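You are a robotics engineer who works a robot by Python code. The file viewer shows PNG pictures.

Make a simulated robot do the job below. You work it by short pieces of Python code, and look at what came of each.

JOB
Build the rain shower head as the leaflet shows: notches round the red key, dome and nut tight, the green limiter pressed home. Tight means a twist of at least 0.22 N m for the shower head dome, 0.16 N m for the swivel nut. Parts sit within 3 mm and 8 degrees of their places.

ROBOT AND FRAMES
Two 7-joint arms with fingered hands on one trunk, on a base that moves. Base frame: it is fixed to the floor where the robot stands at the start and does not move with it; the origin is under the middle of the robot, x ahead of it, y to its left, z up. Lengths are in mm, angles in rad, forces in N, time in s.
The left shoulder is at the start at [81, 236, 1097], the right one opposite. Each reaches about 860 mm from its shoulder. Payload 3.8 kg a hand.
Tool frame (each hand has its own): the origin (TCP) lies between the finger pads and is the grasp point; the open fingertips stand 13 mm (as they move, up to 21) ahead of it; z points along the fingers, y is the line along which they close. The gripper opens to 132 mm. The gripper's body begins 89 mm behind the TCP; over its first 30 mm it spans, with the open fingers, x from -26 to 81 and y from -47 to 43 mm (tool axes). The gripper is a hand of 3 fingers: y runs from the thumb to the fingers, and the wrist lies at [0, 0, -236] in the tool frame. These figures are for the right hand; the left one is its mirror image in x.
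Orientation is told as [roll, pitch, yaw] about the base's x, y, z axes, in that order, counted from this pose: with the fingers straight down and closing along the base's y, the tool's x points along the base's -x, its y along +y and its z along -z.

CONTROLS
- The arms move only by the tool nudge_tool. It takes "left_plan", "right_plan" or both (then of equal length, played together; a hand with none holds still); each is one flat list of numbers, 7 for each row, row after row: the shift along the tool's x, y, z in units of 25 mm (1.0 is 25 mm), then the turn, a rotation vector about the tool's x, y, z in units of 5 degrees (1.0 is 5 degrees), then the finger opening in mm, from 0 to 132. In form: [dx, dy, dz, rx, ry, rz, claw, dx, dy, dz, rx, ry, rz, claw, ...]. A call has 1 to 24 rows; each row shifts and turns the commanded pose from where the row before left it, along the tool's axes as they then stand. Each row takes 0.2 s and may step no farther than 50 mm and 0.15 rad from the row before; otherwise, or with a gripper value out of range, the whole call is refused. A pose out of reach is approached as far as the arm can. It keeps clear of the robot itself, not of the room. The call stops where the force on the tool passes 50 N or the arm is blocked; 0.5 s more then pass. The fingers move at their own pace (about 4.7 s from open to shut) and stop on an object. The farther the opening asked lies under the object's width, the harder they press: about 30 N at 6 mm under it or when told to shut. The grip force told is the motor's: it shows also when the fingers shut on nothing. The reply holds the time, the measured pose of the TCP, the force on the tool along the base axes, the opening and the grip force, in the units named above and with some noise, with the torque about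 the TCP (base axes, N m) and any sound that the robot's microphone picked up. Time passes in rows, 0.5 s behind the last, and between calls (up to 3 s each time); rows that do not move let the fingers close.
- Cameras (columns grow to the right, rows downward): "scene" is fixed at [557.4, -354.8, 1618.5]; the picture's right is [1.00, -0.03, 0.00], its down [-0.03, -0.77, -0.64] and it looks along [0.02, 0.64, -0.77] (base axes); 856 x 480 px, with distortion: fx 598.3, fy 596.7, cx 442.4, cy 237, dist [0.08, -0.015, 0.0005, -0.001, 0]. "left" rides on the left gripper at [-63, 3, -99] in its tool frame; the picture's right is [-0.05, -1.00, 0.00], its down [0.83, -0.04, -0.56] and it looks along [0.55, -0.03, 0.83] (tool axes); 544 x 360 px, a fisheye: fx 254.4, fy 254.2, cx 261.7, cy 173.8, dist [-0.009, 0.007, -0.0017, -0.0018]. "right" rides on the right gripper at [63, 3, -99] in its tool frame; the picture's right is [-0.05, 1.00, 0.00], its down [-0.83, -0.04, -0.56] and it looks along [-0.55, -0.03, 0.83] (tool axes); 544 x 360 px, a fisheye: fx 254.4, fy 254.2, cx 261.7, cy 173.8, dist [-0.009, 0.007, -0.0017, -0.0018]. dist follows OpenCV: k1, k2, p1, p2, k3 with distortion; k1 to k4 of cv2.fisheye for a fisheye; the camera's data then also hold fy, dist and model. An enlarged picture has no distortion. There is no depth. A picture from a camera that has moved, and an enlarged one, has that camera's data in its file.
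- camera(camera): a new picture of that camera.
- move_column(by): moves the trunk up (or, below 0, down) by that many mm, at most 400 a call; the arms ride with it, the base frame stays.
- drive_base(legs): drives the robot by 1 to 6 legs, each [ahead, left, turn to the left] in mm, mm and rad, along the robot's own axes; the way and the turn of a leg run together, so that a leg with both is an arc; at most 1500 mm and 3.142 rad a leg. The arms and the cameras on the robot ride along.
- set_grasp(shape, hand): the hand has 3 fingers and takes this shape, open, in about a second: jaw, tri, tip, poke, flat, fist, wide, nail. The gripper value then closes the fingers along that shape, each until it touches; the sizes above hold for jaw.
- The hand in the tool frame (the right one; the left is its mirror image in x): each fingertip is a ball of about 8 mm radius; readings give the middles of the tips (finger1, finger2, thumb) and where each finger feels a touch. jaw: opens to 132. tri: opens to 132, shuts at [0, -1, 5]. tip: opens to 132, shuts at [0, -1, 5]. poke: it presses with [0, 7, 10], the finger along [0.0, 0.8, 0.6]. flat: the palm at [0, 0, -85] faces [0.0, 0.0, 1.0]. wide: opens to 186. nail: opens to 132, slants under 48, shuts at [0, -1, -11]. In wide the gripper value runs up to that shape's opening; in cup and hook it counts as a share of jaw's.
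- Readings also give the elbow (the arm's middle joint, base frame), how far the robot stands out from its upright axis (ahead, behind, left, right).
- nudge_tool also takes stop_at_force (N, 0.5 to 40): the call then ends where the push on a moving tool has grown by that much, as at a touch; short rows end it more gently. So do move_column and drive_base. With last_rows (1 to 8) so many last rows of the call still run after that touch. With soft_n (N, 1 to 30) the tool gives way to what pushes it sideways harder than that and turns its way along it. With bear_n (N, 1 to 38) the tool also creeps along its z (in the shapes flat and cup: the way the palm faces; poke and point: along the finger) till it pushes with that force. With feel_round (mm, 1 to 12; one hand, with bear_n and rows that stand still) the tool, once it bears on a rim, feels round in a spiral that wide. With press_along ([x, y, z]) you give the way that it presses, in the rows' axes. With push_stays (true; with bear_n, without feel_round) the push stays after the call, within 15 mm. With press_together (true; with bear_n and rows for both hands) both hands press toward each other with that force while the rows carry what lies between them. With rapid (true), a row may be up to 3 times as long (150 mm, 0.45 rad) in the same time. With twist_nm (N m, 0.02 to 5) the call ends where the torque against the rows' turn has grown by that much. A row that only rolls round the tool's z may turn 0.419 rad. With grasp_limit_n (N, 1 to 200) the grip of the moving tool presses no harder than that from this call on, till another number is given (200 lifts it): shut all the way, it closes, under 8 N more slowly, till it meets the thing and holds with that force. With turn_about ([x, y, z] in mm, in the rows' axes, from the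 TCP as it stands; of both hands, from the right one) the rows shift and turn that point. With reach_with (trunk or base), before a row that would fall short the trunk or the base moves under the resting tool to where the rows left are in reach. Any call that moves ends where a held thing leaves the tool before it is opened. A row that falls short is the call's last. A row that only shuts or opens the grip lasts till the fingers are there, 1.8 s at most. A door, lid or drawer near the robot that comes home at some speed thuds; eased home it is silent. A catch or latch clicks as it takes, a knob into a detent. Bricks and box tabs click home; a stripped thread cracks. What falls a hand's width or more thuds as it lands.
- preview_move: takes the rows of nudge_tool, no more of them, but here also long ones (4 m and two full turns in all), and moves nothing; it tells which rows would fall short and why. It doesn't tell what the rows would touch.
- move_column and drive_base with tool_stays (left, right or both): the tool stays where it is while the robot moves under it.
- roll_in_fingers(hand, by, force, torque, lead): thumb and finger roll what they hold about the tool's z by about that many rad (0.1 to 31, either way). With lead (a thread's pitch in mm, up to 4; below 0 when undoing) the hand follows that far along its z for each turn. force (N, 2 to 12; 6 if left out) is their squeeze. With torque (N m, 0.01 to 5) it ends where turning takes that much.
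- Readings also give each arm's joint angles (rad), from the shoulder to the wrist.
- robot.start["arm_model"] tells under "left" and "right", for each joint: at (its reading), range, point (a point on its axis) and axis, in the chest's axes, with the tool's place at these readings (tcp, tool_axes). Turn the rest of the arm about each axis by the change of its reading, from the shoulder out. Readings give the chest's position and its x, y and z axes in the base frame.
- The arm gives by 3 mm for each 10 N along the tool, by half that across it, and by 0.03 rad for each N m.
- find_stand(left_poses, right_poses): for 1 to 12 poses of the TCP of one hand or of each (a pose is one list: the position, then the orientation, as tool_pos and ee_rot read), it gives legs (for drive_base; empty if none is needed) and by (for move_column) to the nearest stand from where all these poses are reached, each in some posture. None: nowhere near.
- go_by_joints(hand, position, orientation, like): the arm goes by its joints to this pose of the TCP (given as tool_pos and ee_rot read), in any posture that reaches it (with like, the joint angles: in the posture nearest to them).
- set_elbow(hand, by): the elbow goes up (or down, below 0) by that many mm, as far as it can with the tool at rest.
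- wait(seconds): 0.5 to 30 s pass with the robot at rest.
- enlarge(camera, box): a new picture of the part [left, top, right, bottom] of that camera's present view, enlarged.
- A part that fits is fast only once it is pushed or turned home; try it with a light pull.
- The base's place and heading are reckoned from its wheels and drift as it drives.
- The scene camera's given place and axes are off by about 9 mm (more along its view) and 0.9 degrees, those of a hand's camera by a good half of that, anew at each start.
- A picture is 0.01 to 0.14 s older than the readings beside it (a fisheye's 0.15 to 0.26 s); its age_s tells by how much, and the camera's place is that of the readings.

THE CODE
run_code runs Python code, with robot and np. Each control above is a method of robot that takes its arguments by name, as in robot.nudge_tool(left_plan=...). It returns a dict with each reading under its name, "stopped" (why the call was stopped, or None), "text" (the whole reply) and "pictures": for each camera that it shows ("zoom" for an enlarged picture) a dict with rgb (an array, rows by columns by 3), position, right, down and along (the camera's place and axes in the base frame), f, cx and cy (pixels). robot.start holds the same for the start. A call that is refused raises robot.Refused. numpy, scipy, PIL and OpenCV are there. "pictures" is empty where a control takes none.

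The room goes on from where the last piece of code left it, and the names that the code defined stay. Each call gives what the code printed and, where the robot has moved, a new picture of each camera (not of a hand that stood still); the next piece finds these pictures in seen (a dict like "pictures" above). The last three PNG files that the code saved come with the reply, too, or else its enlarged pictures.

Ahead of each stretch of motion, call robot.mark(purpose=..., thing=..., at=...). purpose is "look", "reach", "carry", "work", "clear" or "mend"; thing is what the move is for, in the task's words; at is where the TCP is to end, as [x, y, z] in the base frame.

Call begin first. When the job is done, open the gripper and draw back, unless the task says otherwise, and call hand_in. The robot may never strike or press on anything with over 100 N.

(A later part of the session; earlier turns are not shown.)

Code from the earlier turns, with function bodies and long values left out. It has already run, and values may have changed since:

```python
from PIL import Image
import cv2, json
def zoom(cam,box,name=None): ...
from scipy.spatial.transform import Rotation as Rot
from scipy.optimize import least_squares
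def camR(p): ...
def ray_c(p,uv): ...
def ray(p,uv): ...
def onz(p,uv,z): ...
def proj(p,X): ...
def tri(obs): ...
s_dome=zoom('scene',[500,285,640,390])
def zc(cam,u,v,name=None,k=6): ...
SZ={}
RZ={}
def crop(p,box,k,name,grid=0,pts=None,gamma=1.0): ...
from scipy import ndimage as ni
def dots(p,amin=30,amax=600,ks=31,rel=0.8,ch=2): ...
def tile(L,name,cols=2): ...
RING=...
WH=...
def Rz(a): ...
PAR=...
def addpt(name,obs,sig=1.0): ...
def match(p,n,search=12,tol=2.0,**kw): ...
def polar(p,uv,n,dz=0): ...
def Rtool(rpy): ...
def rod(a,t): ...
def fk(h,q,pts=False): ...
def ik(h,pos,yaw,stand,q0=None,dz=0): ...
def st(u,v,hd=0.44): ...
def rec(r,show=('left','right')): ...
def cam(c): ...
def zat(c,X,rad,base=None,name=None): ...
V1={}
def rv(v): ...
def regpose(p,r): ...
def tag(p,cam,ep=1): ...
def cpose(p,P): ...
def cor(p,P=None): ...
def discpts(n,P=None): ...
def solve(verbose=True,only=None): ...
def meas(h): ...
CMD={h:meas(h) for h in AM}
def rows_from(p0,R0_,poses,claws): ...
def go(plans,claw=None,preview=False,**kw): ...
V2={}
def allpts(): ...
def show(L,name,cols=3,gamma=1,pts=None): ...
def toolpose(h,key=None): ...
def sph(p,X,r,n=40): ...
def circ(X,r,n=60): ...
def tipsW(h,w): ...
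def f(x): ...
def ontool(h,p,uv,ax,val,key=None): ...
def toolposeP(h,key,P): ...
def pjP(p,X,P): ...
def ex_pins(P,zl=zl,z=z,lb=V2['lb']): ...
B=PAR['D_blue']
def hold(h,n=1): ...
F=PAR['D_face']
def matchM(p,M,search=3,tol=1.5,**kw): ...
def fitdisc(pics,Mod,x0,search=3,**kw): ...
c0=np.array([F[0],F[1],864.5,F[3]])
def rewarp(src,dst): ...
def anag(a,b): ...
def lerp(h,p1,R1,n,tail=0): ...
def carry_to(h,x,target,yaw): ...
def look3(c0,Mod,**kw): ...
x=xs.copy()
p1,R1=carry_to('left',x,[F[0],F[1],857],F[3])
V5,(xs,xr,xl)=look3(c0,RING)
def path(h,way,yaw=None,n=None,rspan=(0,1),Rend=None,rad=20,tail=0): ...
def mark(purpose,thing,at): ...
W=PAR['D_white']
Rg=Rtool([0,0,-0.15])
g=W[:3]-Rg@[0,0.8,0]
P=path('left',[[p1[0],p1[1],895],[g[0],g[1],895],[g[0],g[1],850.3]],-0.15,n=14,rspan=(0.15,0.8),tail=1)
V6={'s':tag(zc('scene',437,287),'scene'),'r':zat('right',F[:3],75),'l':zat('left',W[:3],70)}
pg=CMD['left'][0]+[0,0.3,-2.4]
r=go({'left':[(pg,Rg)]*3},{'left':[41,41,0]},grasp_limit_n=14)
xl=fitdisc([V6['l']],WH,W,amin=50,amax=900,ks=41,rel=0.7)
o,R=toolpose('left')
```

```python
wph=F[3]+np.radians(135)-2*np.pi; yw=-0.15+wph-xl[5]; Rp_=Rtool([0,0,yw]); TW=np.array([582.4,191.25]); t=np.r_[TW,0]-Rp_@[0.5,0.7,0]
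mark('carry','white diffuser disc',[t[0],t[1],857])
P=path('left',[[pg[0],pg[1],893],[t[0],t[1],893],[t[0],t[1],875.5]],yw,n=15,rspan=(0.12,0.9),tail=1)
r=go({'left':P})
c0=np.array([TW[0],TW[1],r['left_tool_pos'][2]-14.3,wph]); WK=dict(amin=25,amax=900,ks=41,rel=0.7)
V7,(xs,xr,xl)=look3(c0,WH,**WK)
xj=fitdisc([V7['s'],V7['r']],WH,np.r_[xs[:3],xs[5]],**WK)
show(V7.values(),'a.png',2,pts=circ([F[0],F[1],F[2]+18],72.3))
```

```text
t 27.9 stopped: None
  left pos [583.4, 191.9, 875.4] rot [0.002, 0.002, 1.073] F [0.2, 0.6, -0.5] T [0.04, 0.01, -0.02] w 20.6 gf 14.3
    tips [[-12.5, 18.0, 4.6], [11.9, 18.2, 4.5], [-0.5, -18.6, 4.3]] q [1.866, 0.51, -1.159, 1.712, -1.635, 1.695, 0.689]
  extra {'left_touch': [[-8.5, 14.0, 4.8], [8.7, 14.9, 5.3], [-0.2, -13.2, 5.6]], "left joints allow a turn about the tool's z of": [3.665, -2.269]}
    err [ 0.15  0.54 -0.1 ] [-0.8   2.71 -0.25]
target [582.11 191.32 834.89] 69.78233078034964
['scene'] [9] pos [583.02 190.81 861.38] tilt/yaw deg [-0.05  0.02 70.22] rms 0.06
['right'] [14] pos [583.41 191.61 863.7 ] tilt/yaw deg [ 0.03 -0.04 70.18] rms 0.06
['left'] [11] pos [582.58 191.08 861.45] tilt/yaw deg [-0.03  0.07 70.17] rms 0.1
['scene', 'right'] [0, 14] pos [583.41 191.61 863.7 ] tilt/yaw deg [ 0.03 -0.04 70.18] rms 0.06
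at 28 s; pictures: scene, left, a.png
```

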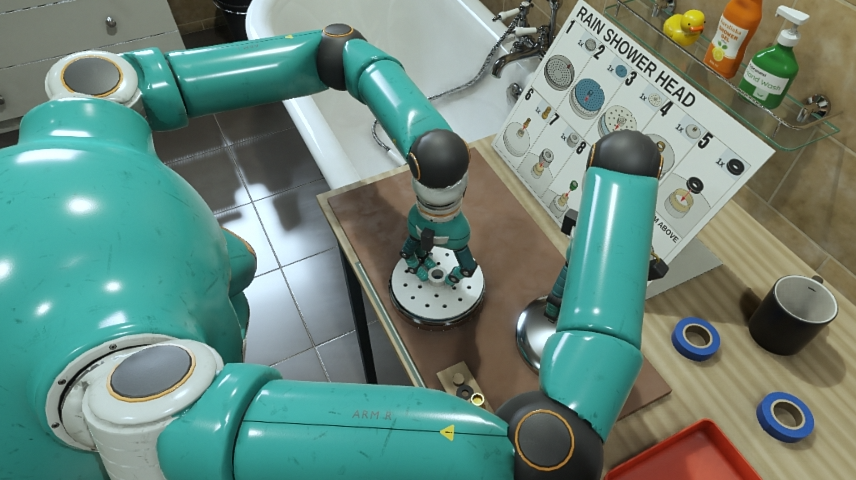

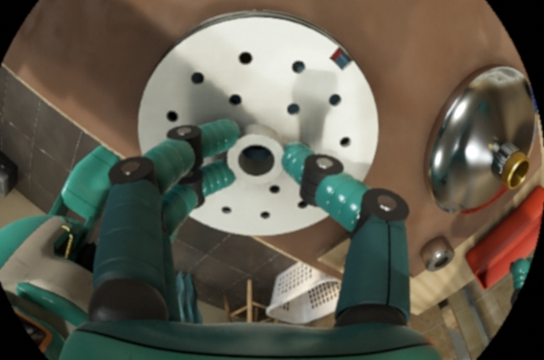

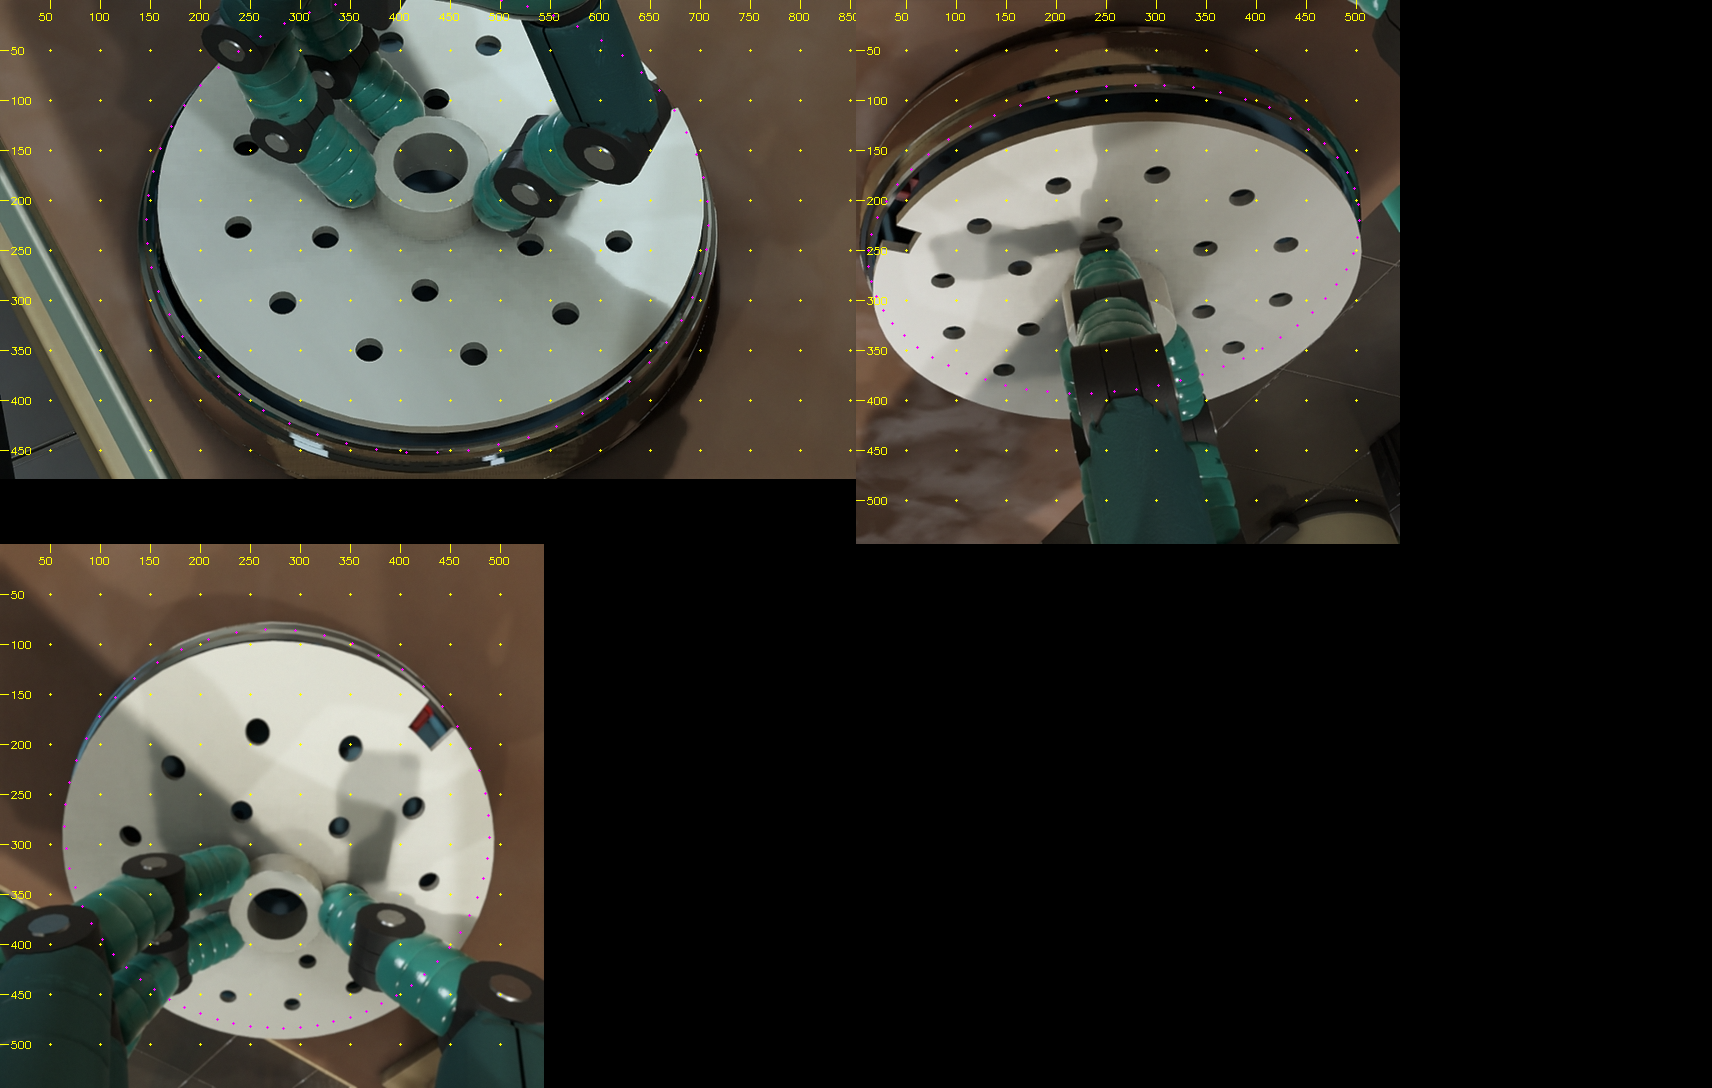

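```python
x=xs.copy(); x[:3]=[583.0,191.0,861.4]; x[3:5]=0
p1,R1=carry_to('left',x,[TW[0],TW[1],859.4],np.radians(69.9))
P=[(p1-[0,0,d],R1) for d in (0,2,4,6,8,10,12,14,15.5,16.7,17.7,18.7,19.5)]
r=go({'left':P},stop_at_force=3)
c0[2]=r['left_tool_pos'][2]-14.3
V7,(xs,xr,xl)=look3(c0,WH,**WK)
show(V7.values(),'a.png',2,pts=circ([F[0],F[1],F[2]+18],72.3))
```

```text
t 31.0 stopped: stopped in row 13 (left hand): the force on the tool changed by as much as was asked; the commanded pose now lies on the row's line, as far along as the tool got
  left pos [583.3, 192.2, 855.4] rot [0.001, 0.002, 1.072] F [0.7, 0.4, 0.6] T [0.02, 0.02, 0.02] w 20.6 gf 14.6
    tips [[-12.5, 18.0, 4.6], [11.9, 18.2, 4.5], [-0.5, -18.6, 4.3]] q [1.836, 0.506, -1.183, 1.716, -1.669, 1.669, 0.684]
  extra {'left_touch': [[-8.2, 14.0, 6.3], [8.7, 14.9, 6.0], [0.2, -13.7, 5.0]], "left joints allow a turn about the tool's z of": [3.665, -2.269], 'stopped in row 13 (left hand)': "the force on the tool changed by as much as was asked; the commanded pose now lies on the row's line, as far along as the tool got"}
    err [0.64 0.6  1.4 ] [-1.27  1.84  4.42]
target [582.11 191.32 834.89] 69.78233078034964
['scene'] [9] pos [582.34 191.66 842.03] tilt/yaw deg [ 0.23 -0.22 70.11] rms 0.17
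['right'] [13] pos [582.55 191.95 842.28] tilt/yaw deg [ 0.03 -0.1  70.09] rms 0.18
['left'] [8] pos [582.5  191.99 841.31] tilt/yaw deg [-0.17 -0.1  70.21] rms 0.22
at 31 s; pictures: scene, left, a.png
```

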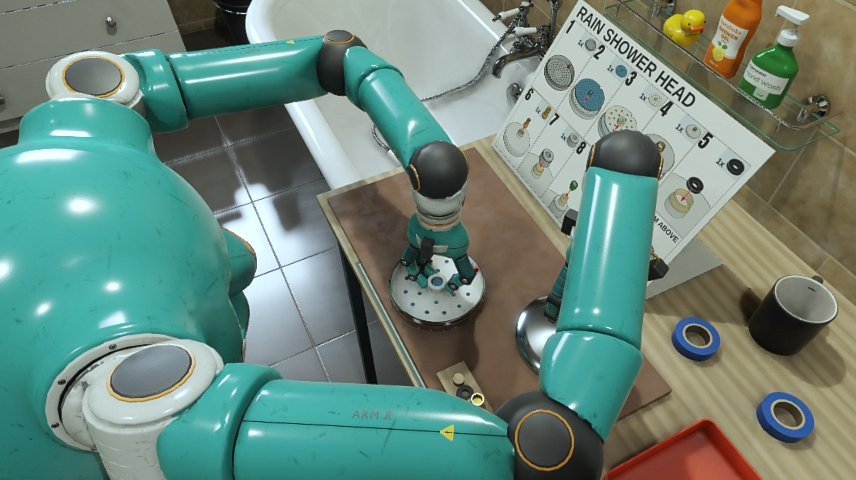

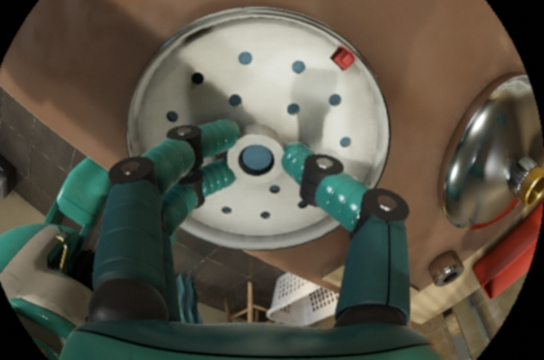

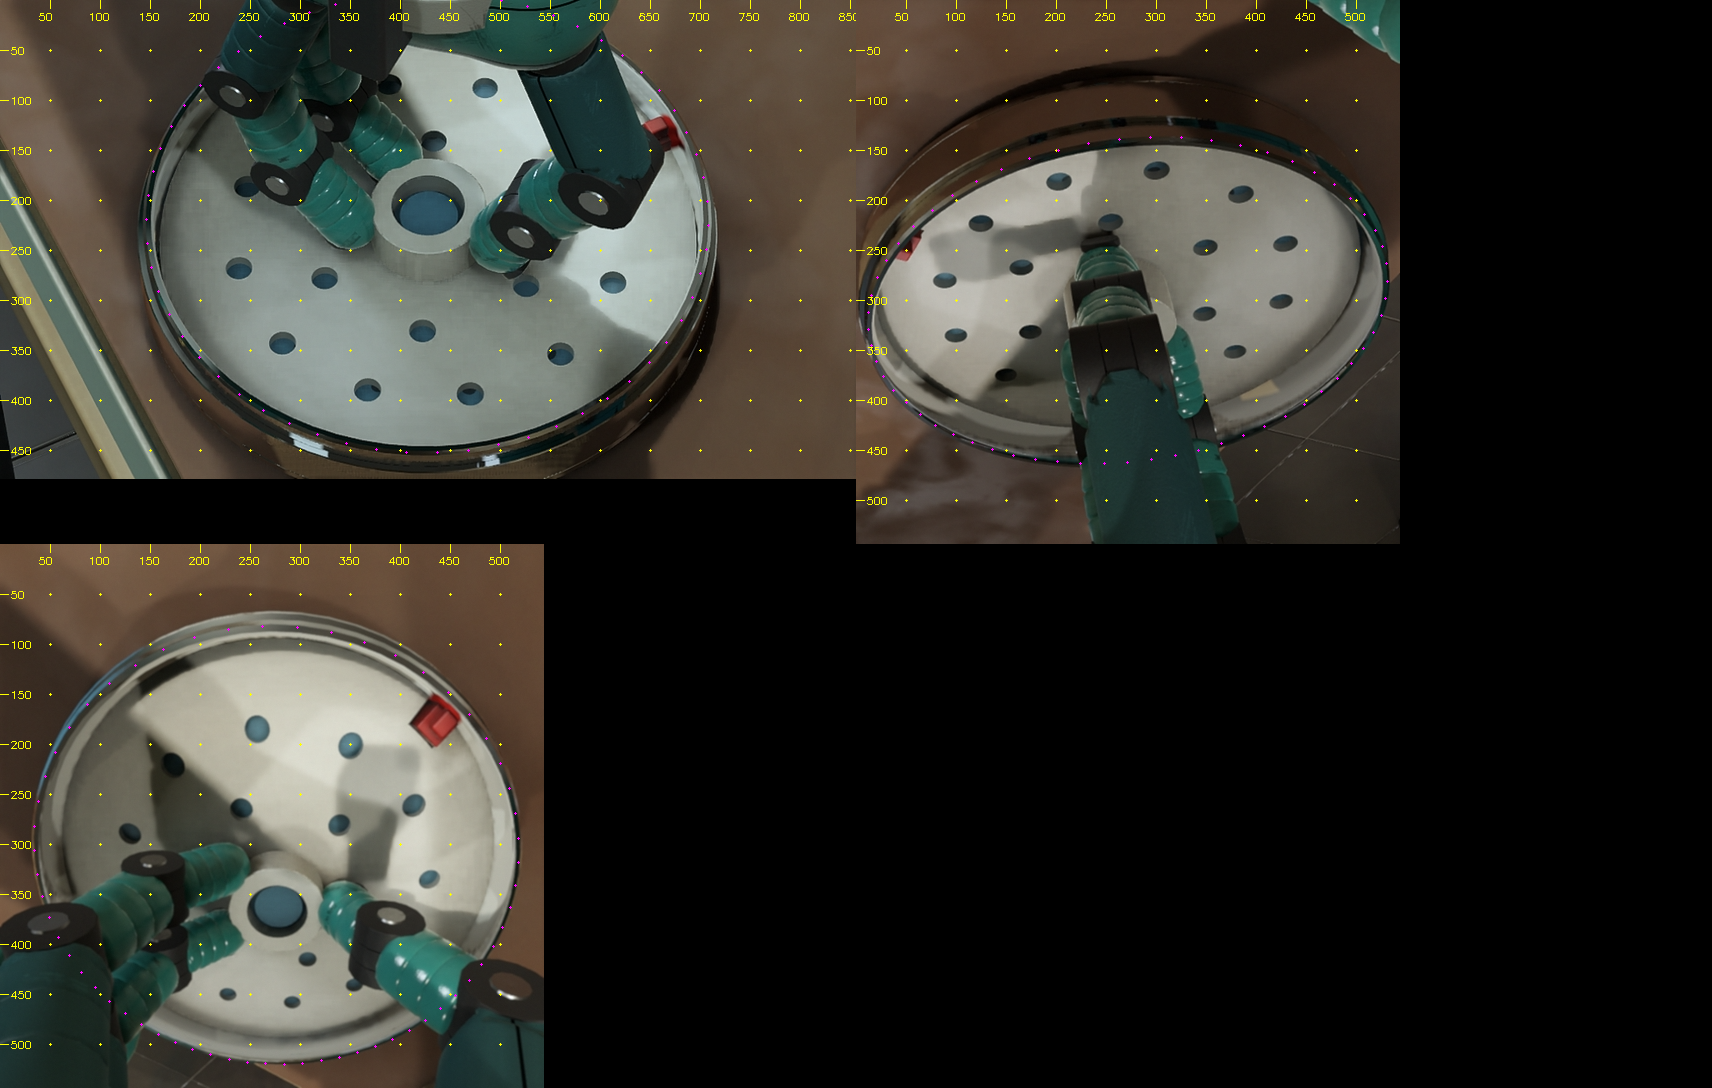

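```python
D=PAR['P_dome']; print(D, PAR['P_MC'])
ld=zat('left',D-[0,0,12],32)
prof=[(0,13.3),(0,15),(-10,16),(-10,17.5),(-24,17.5)]
pts=np.vstack([circ(D+[0,0,dz],r,48) for dz,r in prof])
def fit_view(p,X,rad,pts,size=640,gamma=0.6):
    uv=proj(cor(p),X); L=np.linalg.norm(cor(p)['position']-X); e=np.abs(proj(cor(p),X+rad*np.vstack([np.eye(3),-np.eye(3)]))-uv).max()
    k=size/2/e; M=np.array([[k,0,size/2-k*uv[0]],[0,k,size/2-k*uv[1]]])
    im=cv2.warpAffine(p['rgb'],M,(size,size),flags=cv2.INTER_CUBIC); im=(255*(im/255.)**gamma).astype(np.uint8)
    g=20 if e<110 else 50
    for x in range(0,860,g):
        a=int(k*x+M[0,2]); b=int(k*x+M[1,2]); cv2.line(im,(a,0),(a,7),(255,255,0)); cv2.putText(im,str(x),(a-12,18),0,.35,(255,255,0)); cv2.line(im,(0,b),(7,b),(255,255,0)); cv2.putText(im,str(x),(9,b+4),0,.35,(255,255,0))
    if pts is not None:
        for q in proj(cor(p),pts).reshape(-1,2)*k+M[:,2]: cv2.circle(im,(int(q[0]*16),int(q[1]*16)),20,(255,0,255),-1,cv2.LINE_AA,4)
    return im
tile([fit_view(p,D-[0,0,12],32,pts) for p in (SZ['dome'],RZ['dome'],V1['right','dome'],V2['rd'],ld)],'a.png',3)
mat=F[2]-3
pts=np.vstack([circ([D[0],D[1],mat+dz],r,90) for dz,r in ((0,77),)])
tile([fit_view(p,D-[0,0,35],90,pts,800) for p in (s_dome,RZ['dome'],V1['right','dome'],zat('right',D-[0,0,40],85))],'b.png',2)
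```

```text
[770.33  96.79 880.34] [394.84 394.63 832.36]
at 31 s; pictures: a.png, b.png
```

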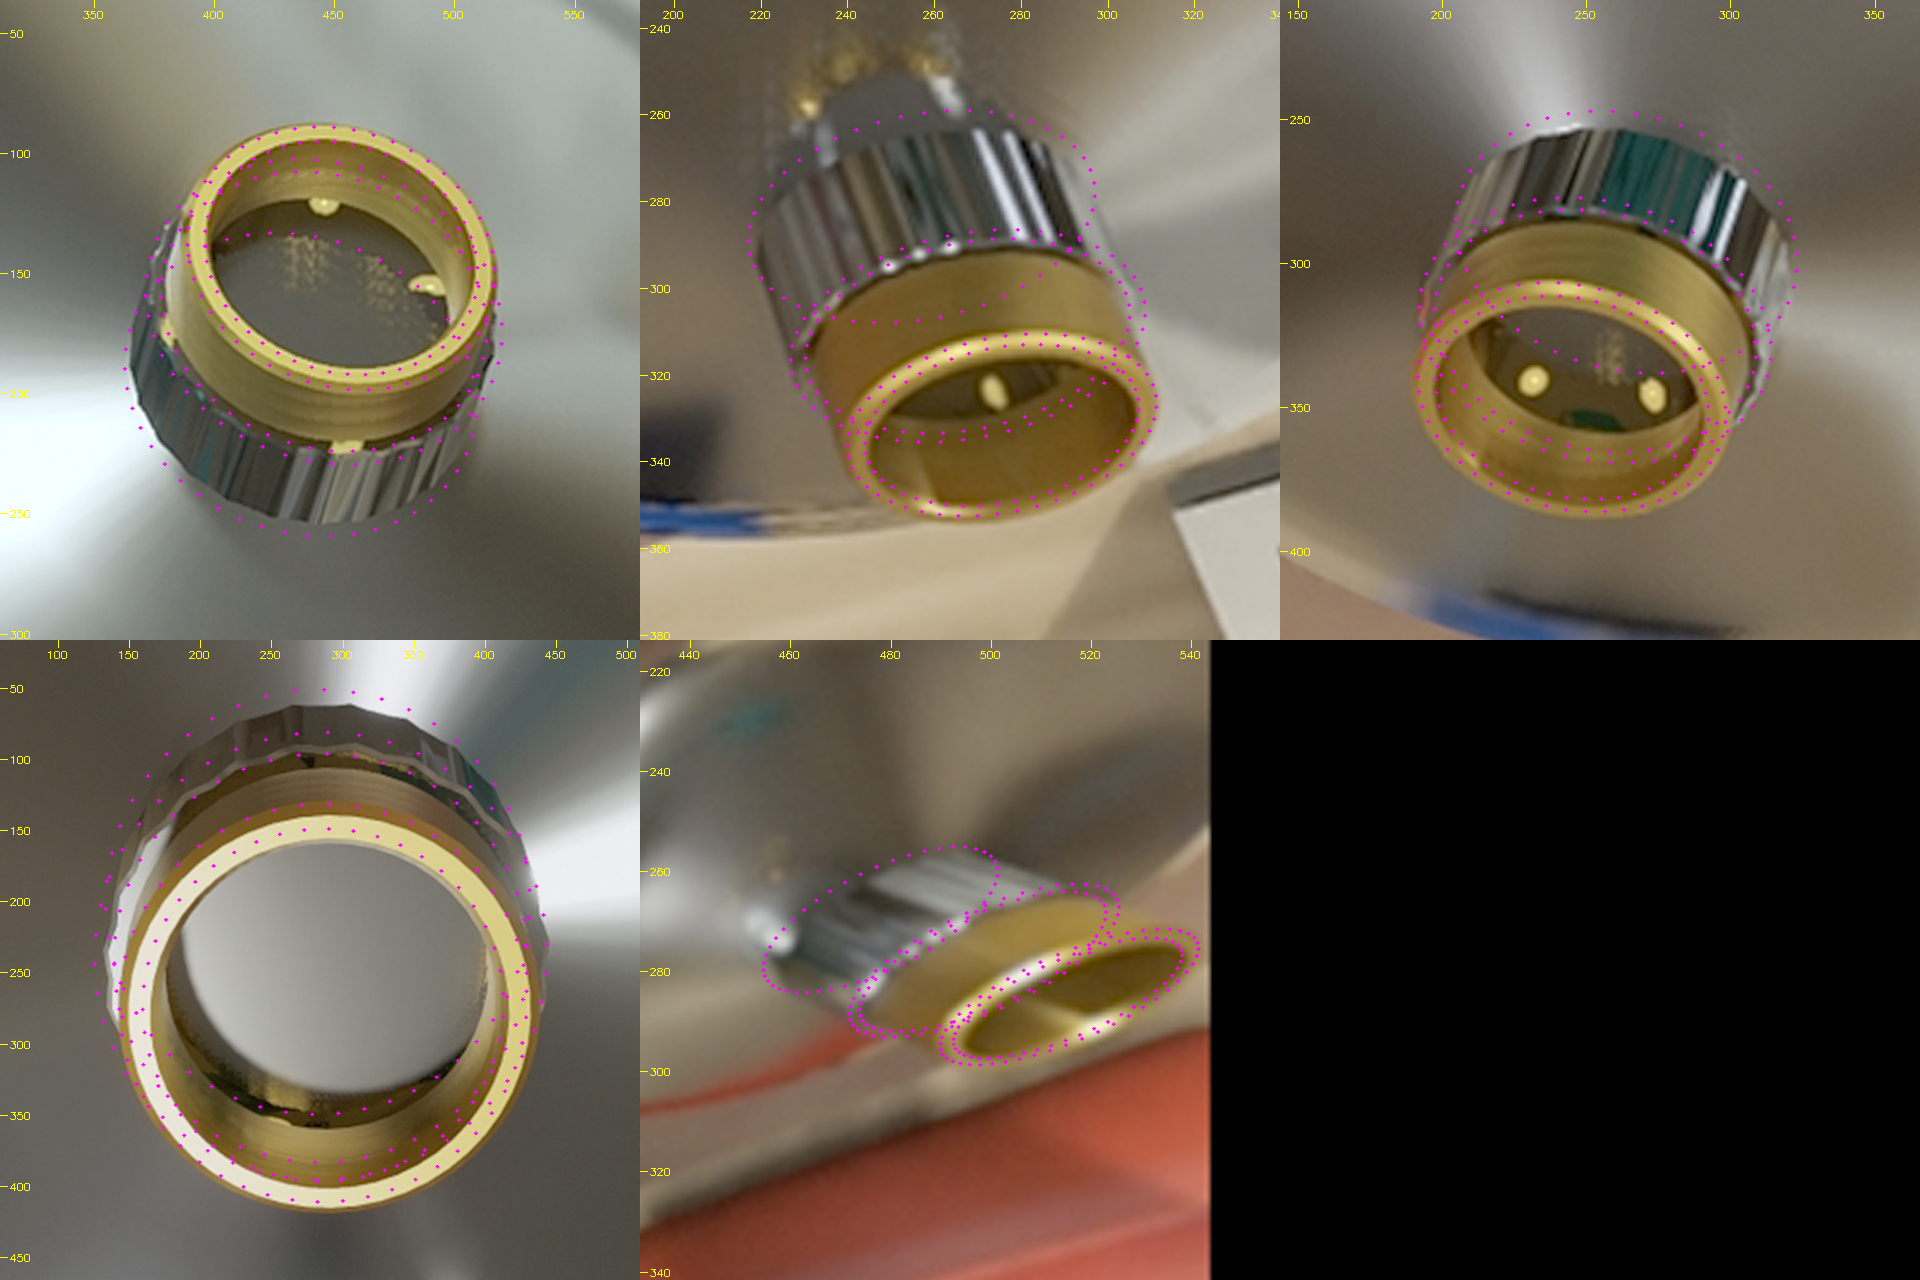

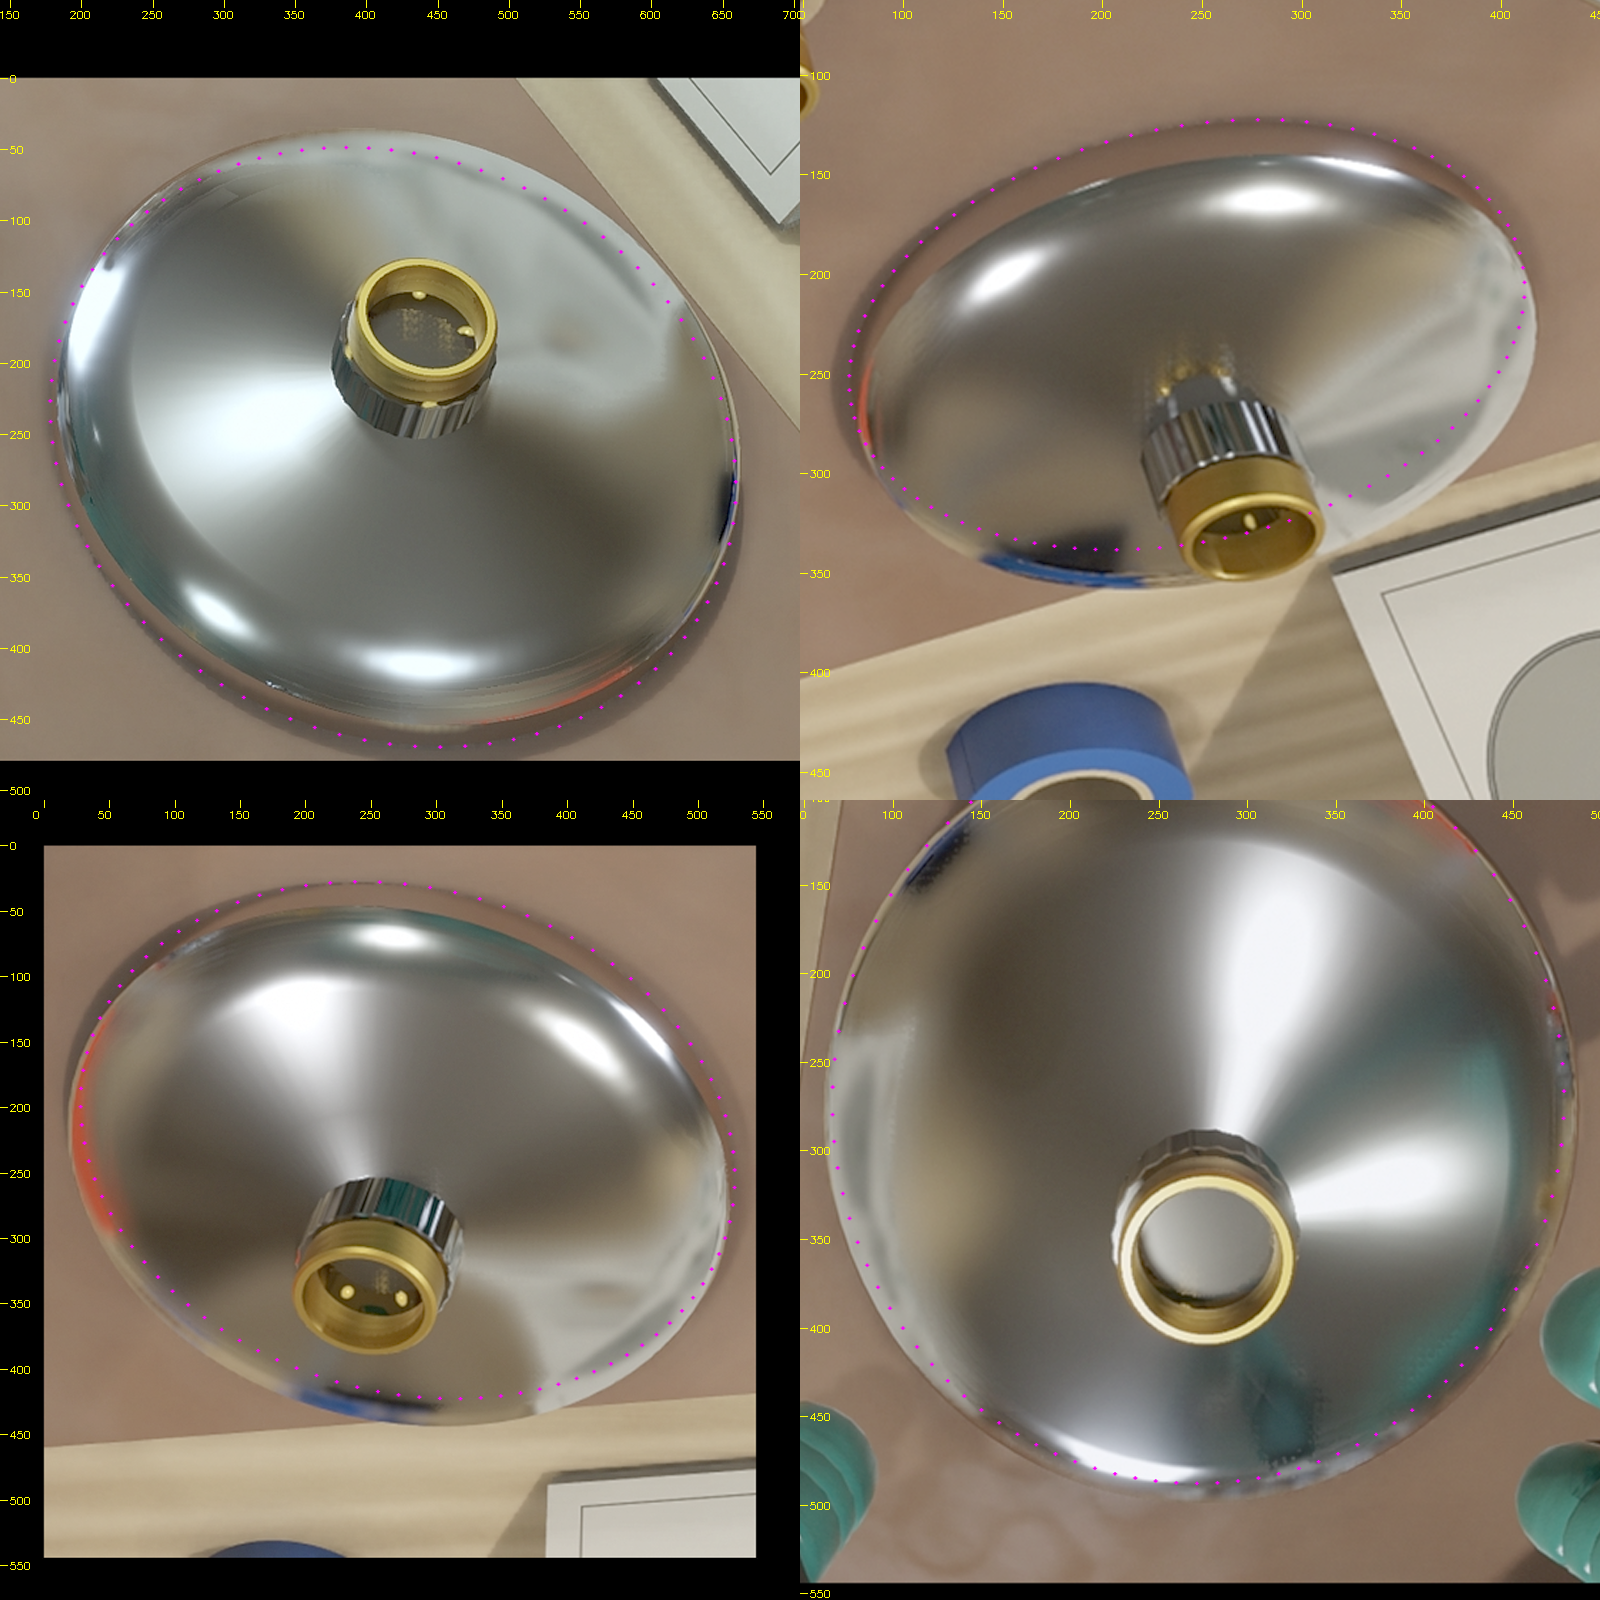

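```python
CMD['left']=(np.array([p1[0],p1[1],855.6]),R1)
print(toolpose('right','N_right_5.6')[0],CMD['right'][0])
CMD['right']=(CMD['right'][0]+[-0.3,0.9,0.3],CMD['right'][1])
park=np.array([480,400,1000.])
mark('clear','white diffuser disc',park)
PL=[CMD['left']]*2+path('left',[[p1[0],p1[1],915],park],2.03,n=14,rspan=(0.2,1))
Rg=Rtool([0,0,2.45]); g=D-Rg@[0,0.7,0]
PR=hold('right',5)+path('right',[[g[0],g[1],872.3]],2.45,n=11)
go({'left':PL,'right':PR},{'left':50,'right':44},preview=True)
r=go({'left':PL,'right':PR},{'left':50,'right':44})
```

```text
[769.1   99.4  945.21] [769.6  97.9 945. ]
every row is in reach
left fingertips at the last pose, as now bent (base frame): [[459.0, 403.0, 996.0], [469.0, 381.0, 996.0], [498.0, 408.0, 997.0]]
right fingertips at the last pose, as now bent (base frame): [[748.0, 54.0, 868.0], [730.0, 69.0, 868.0], [801.0, 136.0, 868.0]]
t 35.4 stopped: None
  left pos [479.5, 399.4, 1000.8] rot [-0.005, -0.001, 2.032] F [0.2, 0.9, 0.3] T [0.02, -0.04, 0.02] w 50.0 gf 0.0
    tips [[-12.2, 33.5, 5.0], [12.3, 33.2, 5.1], [0.8, -34.1, 4.3]] q [1.895, 1.265, -0.96, 2.094, -1.257, 1.794, 1.382]
  right pos [770.0, 98.0, 873.3] rot [0.006, -0.002, 2.446] F [0.1, -1.4, -0.1] T [-0.02, -0.04, -0.01] w 43.7 gf 0.0
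    tips [[11.9, 30.0, 4.9], [-11.7, 30.8, 4.9], [-0.4, -31.2, 3.6]] q [1.714, 1.066, -1.11, 1.55, 1.552, -1.632, -2.752]
  extra {"left joints allow a turn about the tool's z of": [4.363, -1.571], "right joints allow a turn about the tool's z of": [5.76, -0.175]}
    err [-0.5 -0.6  0.8] [ 3.12 -4.04  2.  ]
    err [-0.77  0.67  1.  ] [-3.34  5.37 -3.99]
at 35 s; pictures: scene, right, left
```

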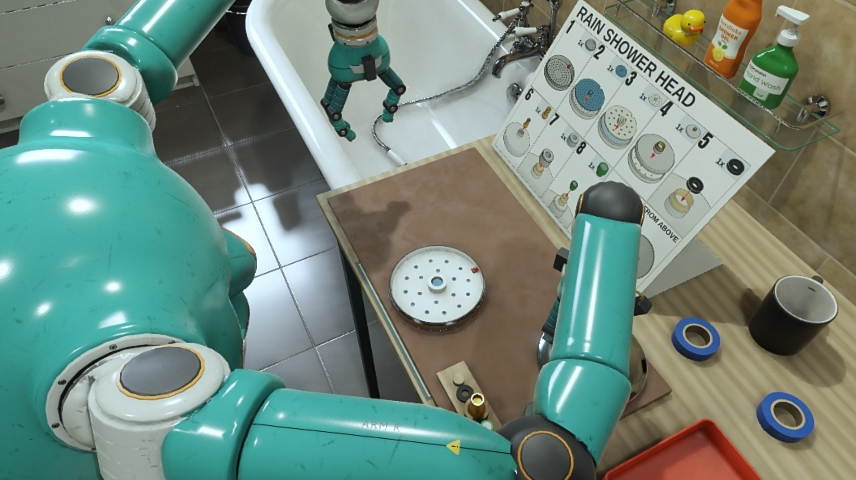

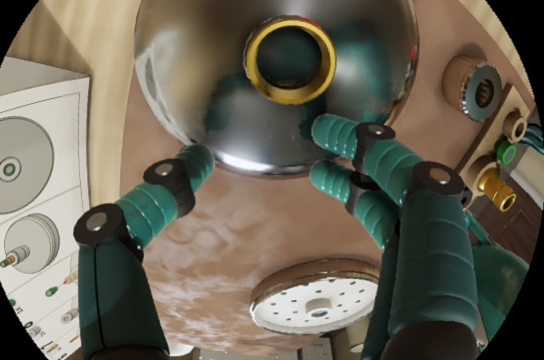

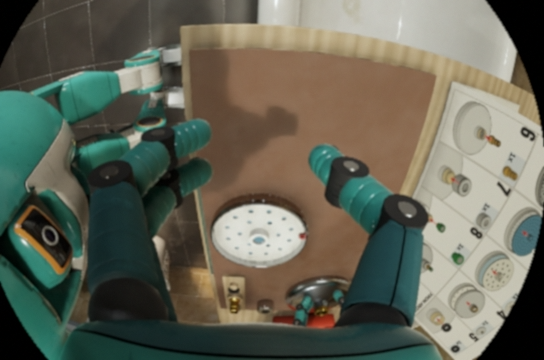

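```python
print(r['text'])
za=tag(zoom('right',[130,0,420,190]),'right'); zb=tag(zc('left',315,295),'left'); zs=tag(zoom('scene',[500,280,680,420]),'scene')
_=crop(za,(0,0,544,544),1.6,'a.png',50,gamma=0.6); Image.fromarray(crop(zb,(0,0,544,544),1.8,None,0,gamma=0.6)[::-1,::-1]).save('b.png'); _=crop(zs,(0,0,856,479),1.5,'c.png',50,gamma=0.7)
print(np.array(rows_from(PR[0][0],PR[0][1],PR,[44]*16)).reshape(-1,7))
```

```text
t: 35.4
left_tool_pos: [479.5, 399.4, 1000.8]
left_ee_rot: [-0.005, -0.001, 2.032]
left_ft_force: [0.2, 0.9, 0.3]
left_torque: [0.02, -0.04, 0.02]
left_gripper_width: 50.0
left_gripper_force: 0.0
left_shape: jaw
left_fingertips: [[-12.2, 33.5, 5.0], [12.3, 33.2, 5.1], [0.8, -34.1, 4.3]]
left_joint angles: [1.895, 1.265, -0.96, 2.094, -1.257, 1.794, 1.382]
left_elbow: [281.9, 610.2, 1162.1]
right_tool_pos: [770.0, 98.0, 873.3]
right_ee_rot: [0.006, -0.002, 2.446]
right_ft_force: [0.1, -1.4, -0.1]
right_torque: [-0.02, -0.04, -0.01]
right_gripper_width: 43.7
right_gripper_force: 0.0
right_shape: jaw
right_fingertips: [[11.9, 30.0, 4.9], [-11.7, 30.8, 4.9], [-0.4, -31.2, 3.6]]
right_joint angles: [1.714, 1.066, -1.11, 1.55, 1.552, -1.632, -2.752]
right_elbow: [652.1, -175.1, 1092.4]
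left joints allow a turn about the tool's z of: [4.363, -1.571]
right joints allow a turn about the tool's z of: [5.76, -0.175]
trunk travel left (down, up): [-395.0, 87.0]
robot x, y, heading: [168.4, 70.4, 0.405]
stands out: [631.0, 280.0, 519.0, 486.0]
chest position: [201.2, 85.4, 1095.4]
chest axes: [[0.8377, 0.3546, -0.4154], [-0.3898, 0.9209, 0.0], [0.3826, 0.1619, 0.9096]]
[[ 0.    0.    0.    0.    0.    0.   44.  ]
 [ 0.    0.    0.    0.    0.    0.   44.  ]
 [ 0.    0.    0.    0.    0.    0.   44.  ]
 [ 0.    0.    0.    0.    0.    0.   44.  ]
 [ 0.    0.    0.    0.    0.    0.   44.  ]
 [ 0.    0.    0.07  0.    0.    0.   44.  ]
 [ 0.01  0.    0.19  0.    0.    0.   44.  ]
 [ 0.01  0.    0.28  0.    0.    0.   44.  ]
 [ 0.01  0.    0.34  0.    0.    0.   44.  ]
 [ 0.01  0.    0.38  0.    0.    0.   44.  ]
 [ 0.01  0.    0.4   0.    0.    0.   44.  ]
 [ 0.01  0.    0.38  0.    0.    0.   44.  ]
 [ 0.01  0.    0.34  0.    0.    0.   44.  ]
 [ 0.01  0.    0.28  0.    0.    0.   44.  ]
 [ 0.01  0.    0.19  0.    0.    0.   44.  ]
 [ 0.    0.    0.07  0.    0.    0.   44.  ]]
at 35 s; pictures: a.png, b.png, c.png
```

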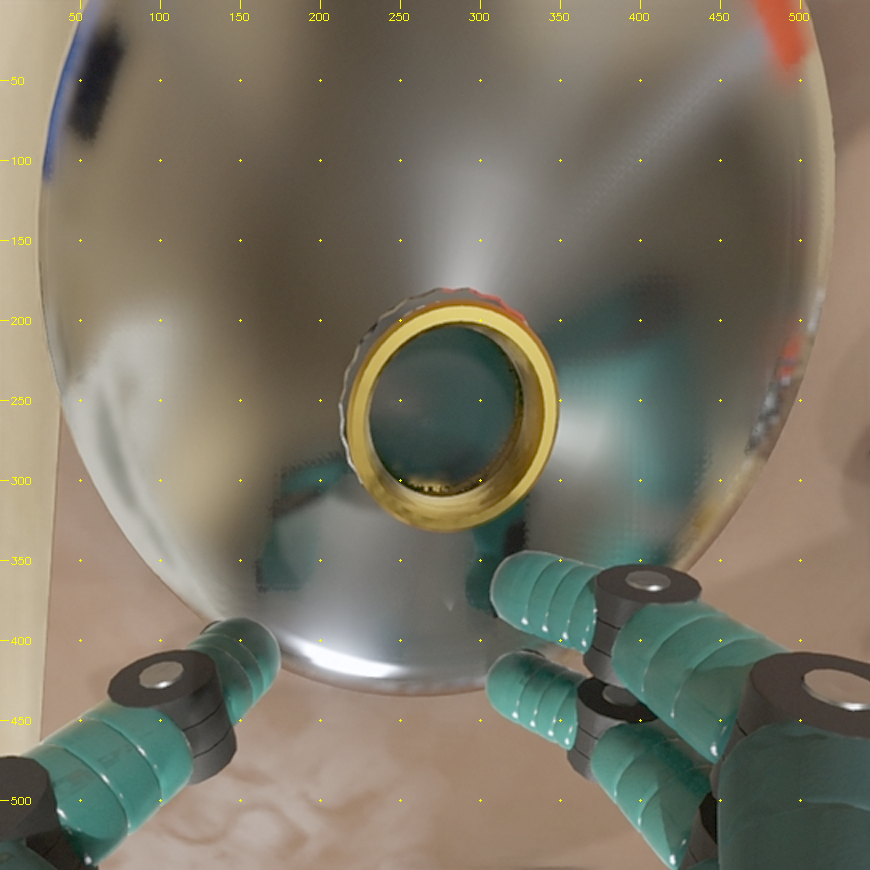

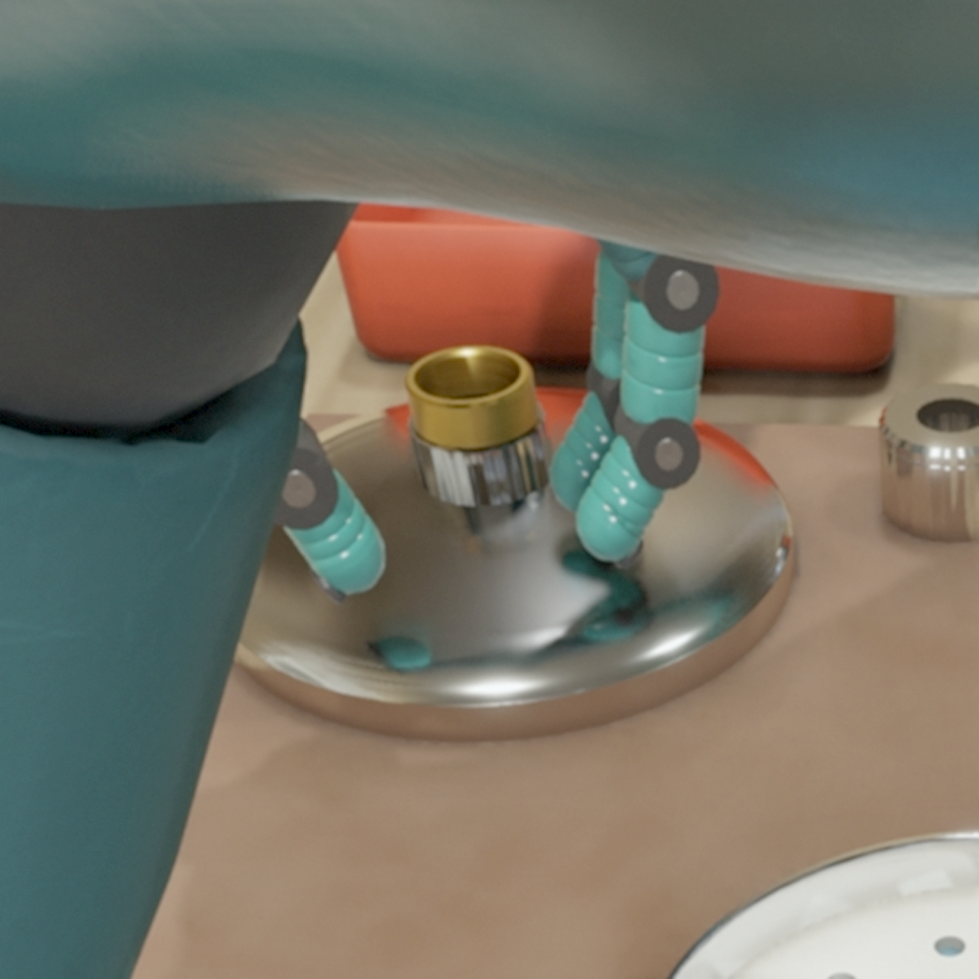

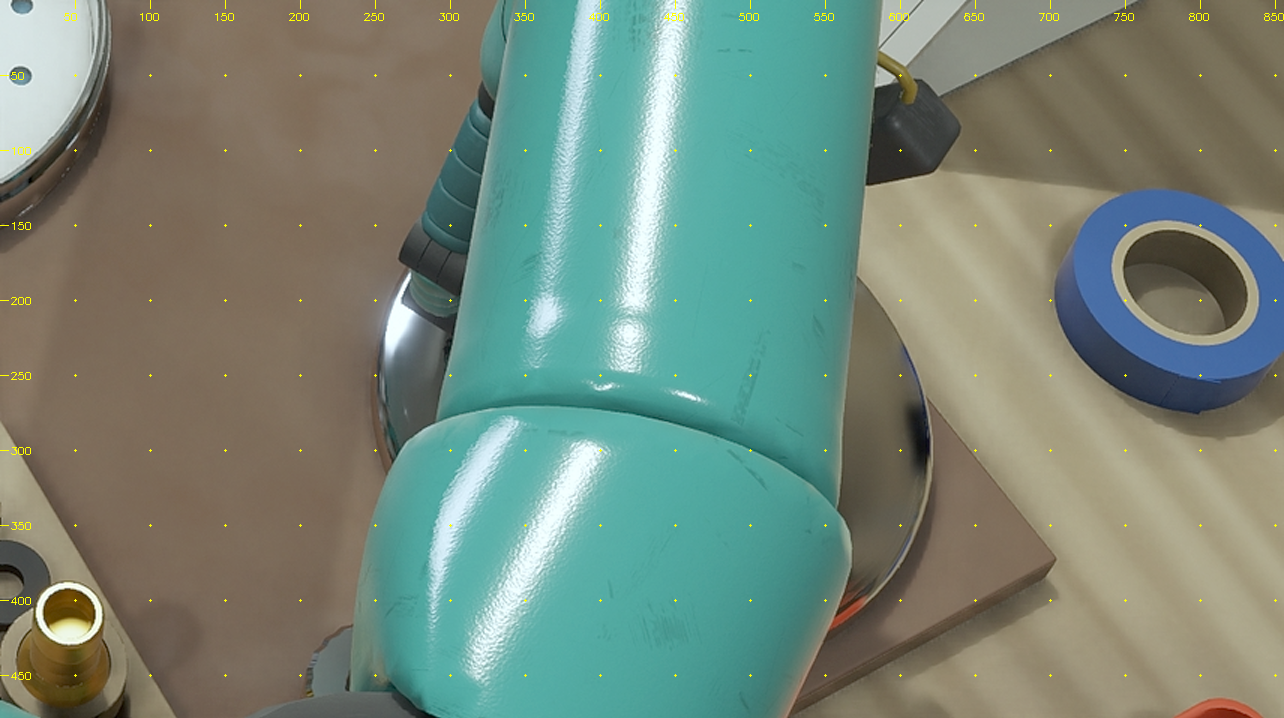

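```python
def edges(p,X,r,win,n=72,sign=0,arc=None,Rm=None):
    t=np.linspace(0,2*np.pi,n,endpoint=False) if arc is None else np.linspace(*arc,n); u=np.c_[np.cos(t),np.sin(t),0*t]
    if Rm is not None: u=u@Rm.T
    rs=np.linspace(r-win,r+win,41); uv=pjP(p,X+u[:,None]*rs[None,:,None],PAR)
    im=cv2.GaussianBlur((p['rgb']/255.)**0.7*255,(0,0),0.8); H,Wd=im.shape[:2]
    v=np.stack([ni.map_coordinates(im[:,:,c],[uv[...,1],uv[...,0]],order=3,mode='nearest') for c in range(3)],-1)
    gr=np.gradient(v,axis=1); G=np.linalg.norm(gr,axis=2) if sign==0 else sign*gr.sum(2)
    j=G.argmax(1); st=G.max(1); q=uv[np.arange(len(t)),j]
    ok=(j>0)&(j<40)&(st>0.3*np.median(st))&(q[:,0]>1)&(q[:,1]>1)&(q[:,0]<Wd-2)&(q[:,1]<H-2)
    return q[ok]
def fitcirc(pics,X,r,free='xy',win=1.0,sign=0,its=3,quiet=False,arc=None):
    x=np.r_[X,r].astype(float); idx=['xyzr'.index(c) for c in free]
    for it in range(its):
        E=[ray(cor(p),edges(p,x[:3],x[3],win if it<its-1 else min(win,0.7),sign=sign,arc=arc)) for p in pics]
        def f(v):
            y=x.copy(); y[idx]=v
            return np.concatenate([np.linalg.norm((o+d*((y[2]-o[2])/d[:,2])[:,None]-y[:3])[:,:2],axis=1)-y[3] for o,d in E])
        s=least_squares(f,x[idx],loss='cauchy',f_scale=0.15); x[idx]=s.x
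    if not quiet: print([p['cam'] for p in pics],x,'n',len(s.fun),'med',round(float(np.median(np.abs(s.fun))),3))
    return x
for p in (SZ['dome'],V2['rd'],V1['right','dome']): fitcirc([p],D,13.2,'xyr',sign=1)
D2=fitcirc([za],onz(cor(za),(285,263),D[2]),13.1,'xyr',sign=1)
o,R=toolpose('right'); print('shift',D2[:3]-D,'in tool',R.T@(D2[:3]-o))
V8={'s':tag(zc('scene',437,287),'scene'),'strip':tag(zc('scene',485,405),'scene'),'l':zat('left',F[:3],78),'rs':zat('right',PAR['P_green'],50)}
c0[2]=842; xw=fitdisc([V8['s']],WH,c0,ch=0,**WK); _=fitdisc([V8['l']],WH,c0,ch=0,**WK)
tile([anag(SZ['face']['rgb'],V8['s']['rgb'])[:,150:1150],anag(SZ['strip']['rgb'],V8['strip']['rgb'])[:,150:900]],'a.png')
show([V8['l'],V8['rs']],'b.png',2)
```

```text
['scene'] [770.35  97.24 880.34  13.11] n 72 med 0.017
['right'] [769.55  96.89 880.34  13.23] n 72 med 0.028
['right'] [770.71  97.06 880.34  13.86] n 57 med 0.128
['right'] [796.06  60.01 880.34  13.27] n 49 med 0.012
shift [ 25.74 -36.78   0.  ] in tool [44.29 12.25 -7.5 ]
['scene'] [18] pos [582.33 191.6  841.88] tilt/yaw deg [-0.07  0.07 70.18] rms 0.03
numpy/_core/fromnumeric.py:3860: RuntimeWarning: Mean of empty slice.
  return _methods._mean(a, axis=axis, dtype=dtype,
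numpy/_core/_methods.py:144: RuntimeWarning: invalid value encountered in scalar divide
  ret = ret.dtype.type(ret / rcount)
['left'] [0] pos [582.4  191.25 842.  ] tilt/yaw deg [ 0.    0.   69.78] rms nan
at 35 s; pictures: a.png, b.png
```

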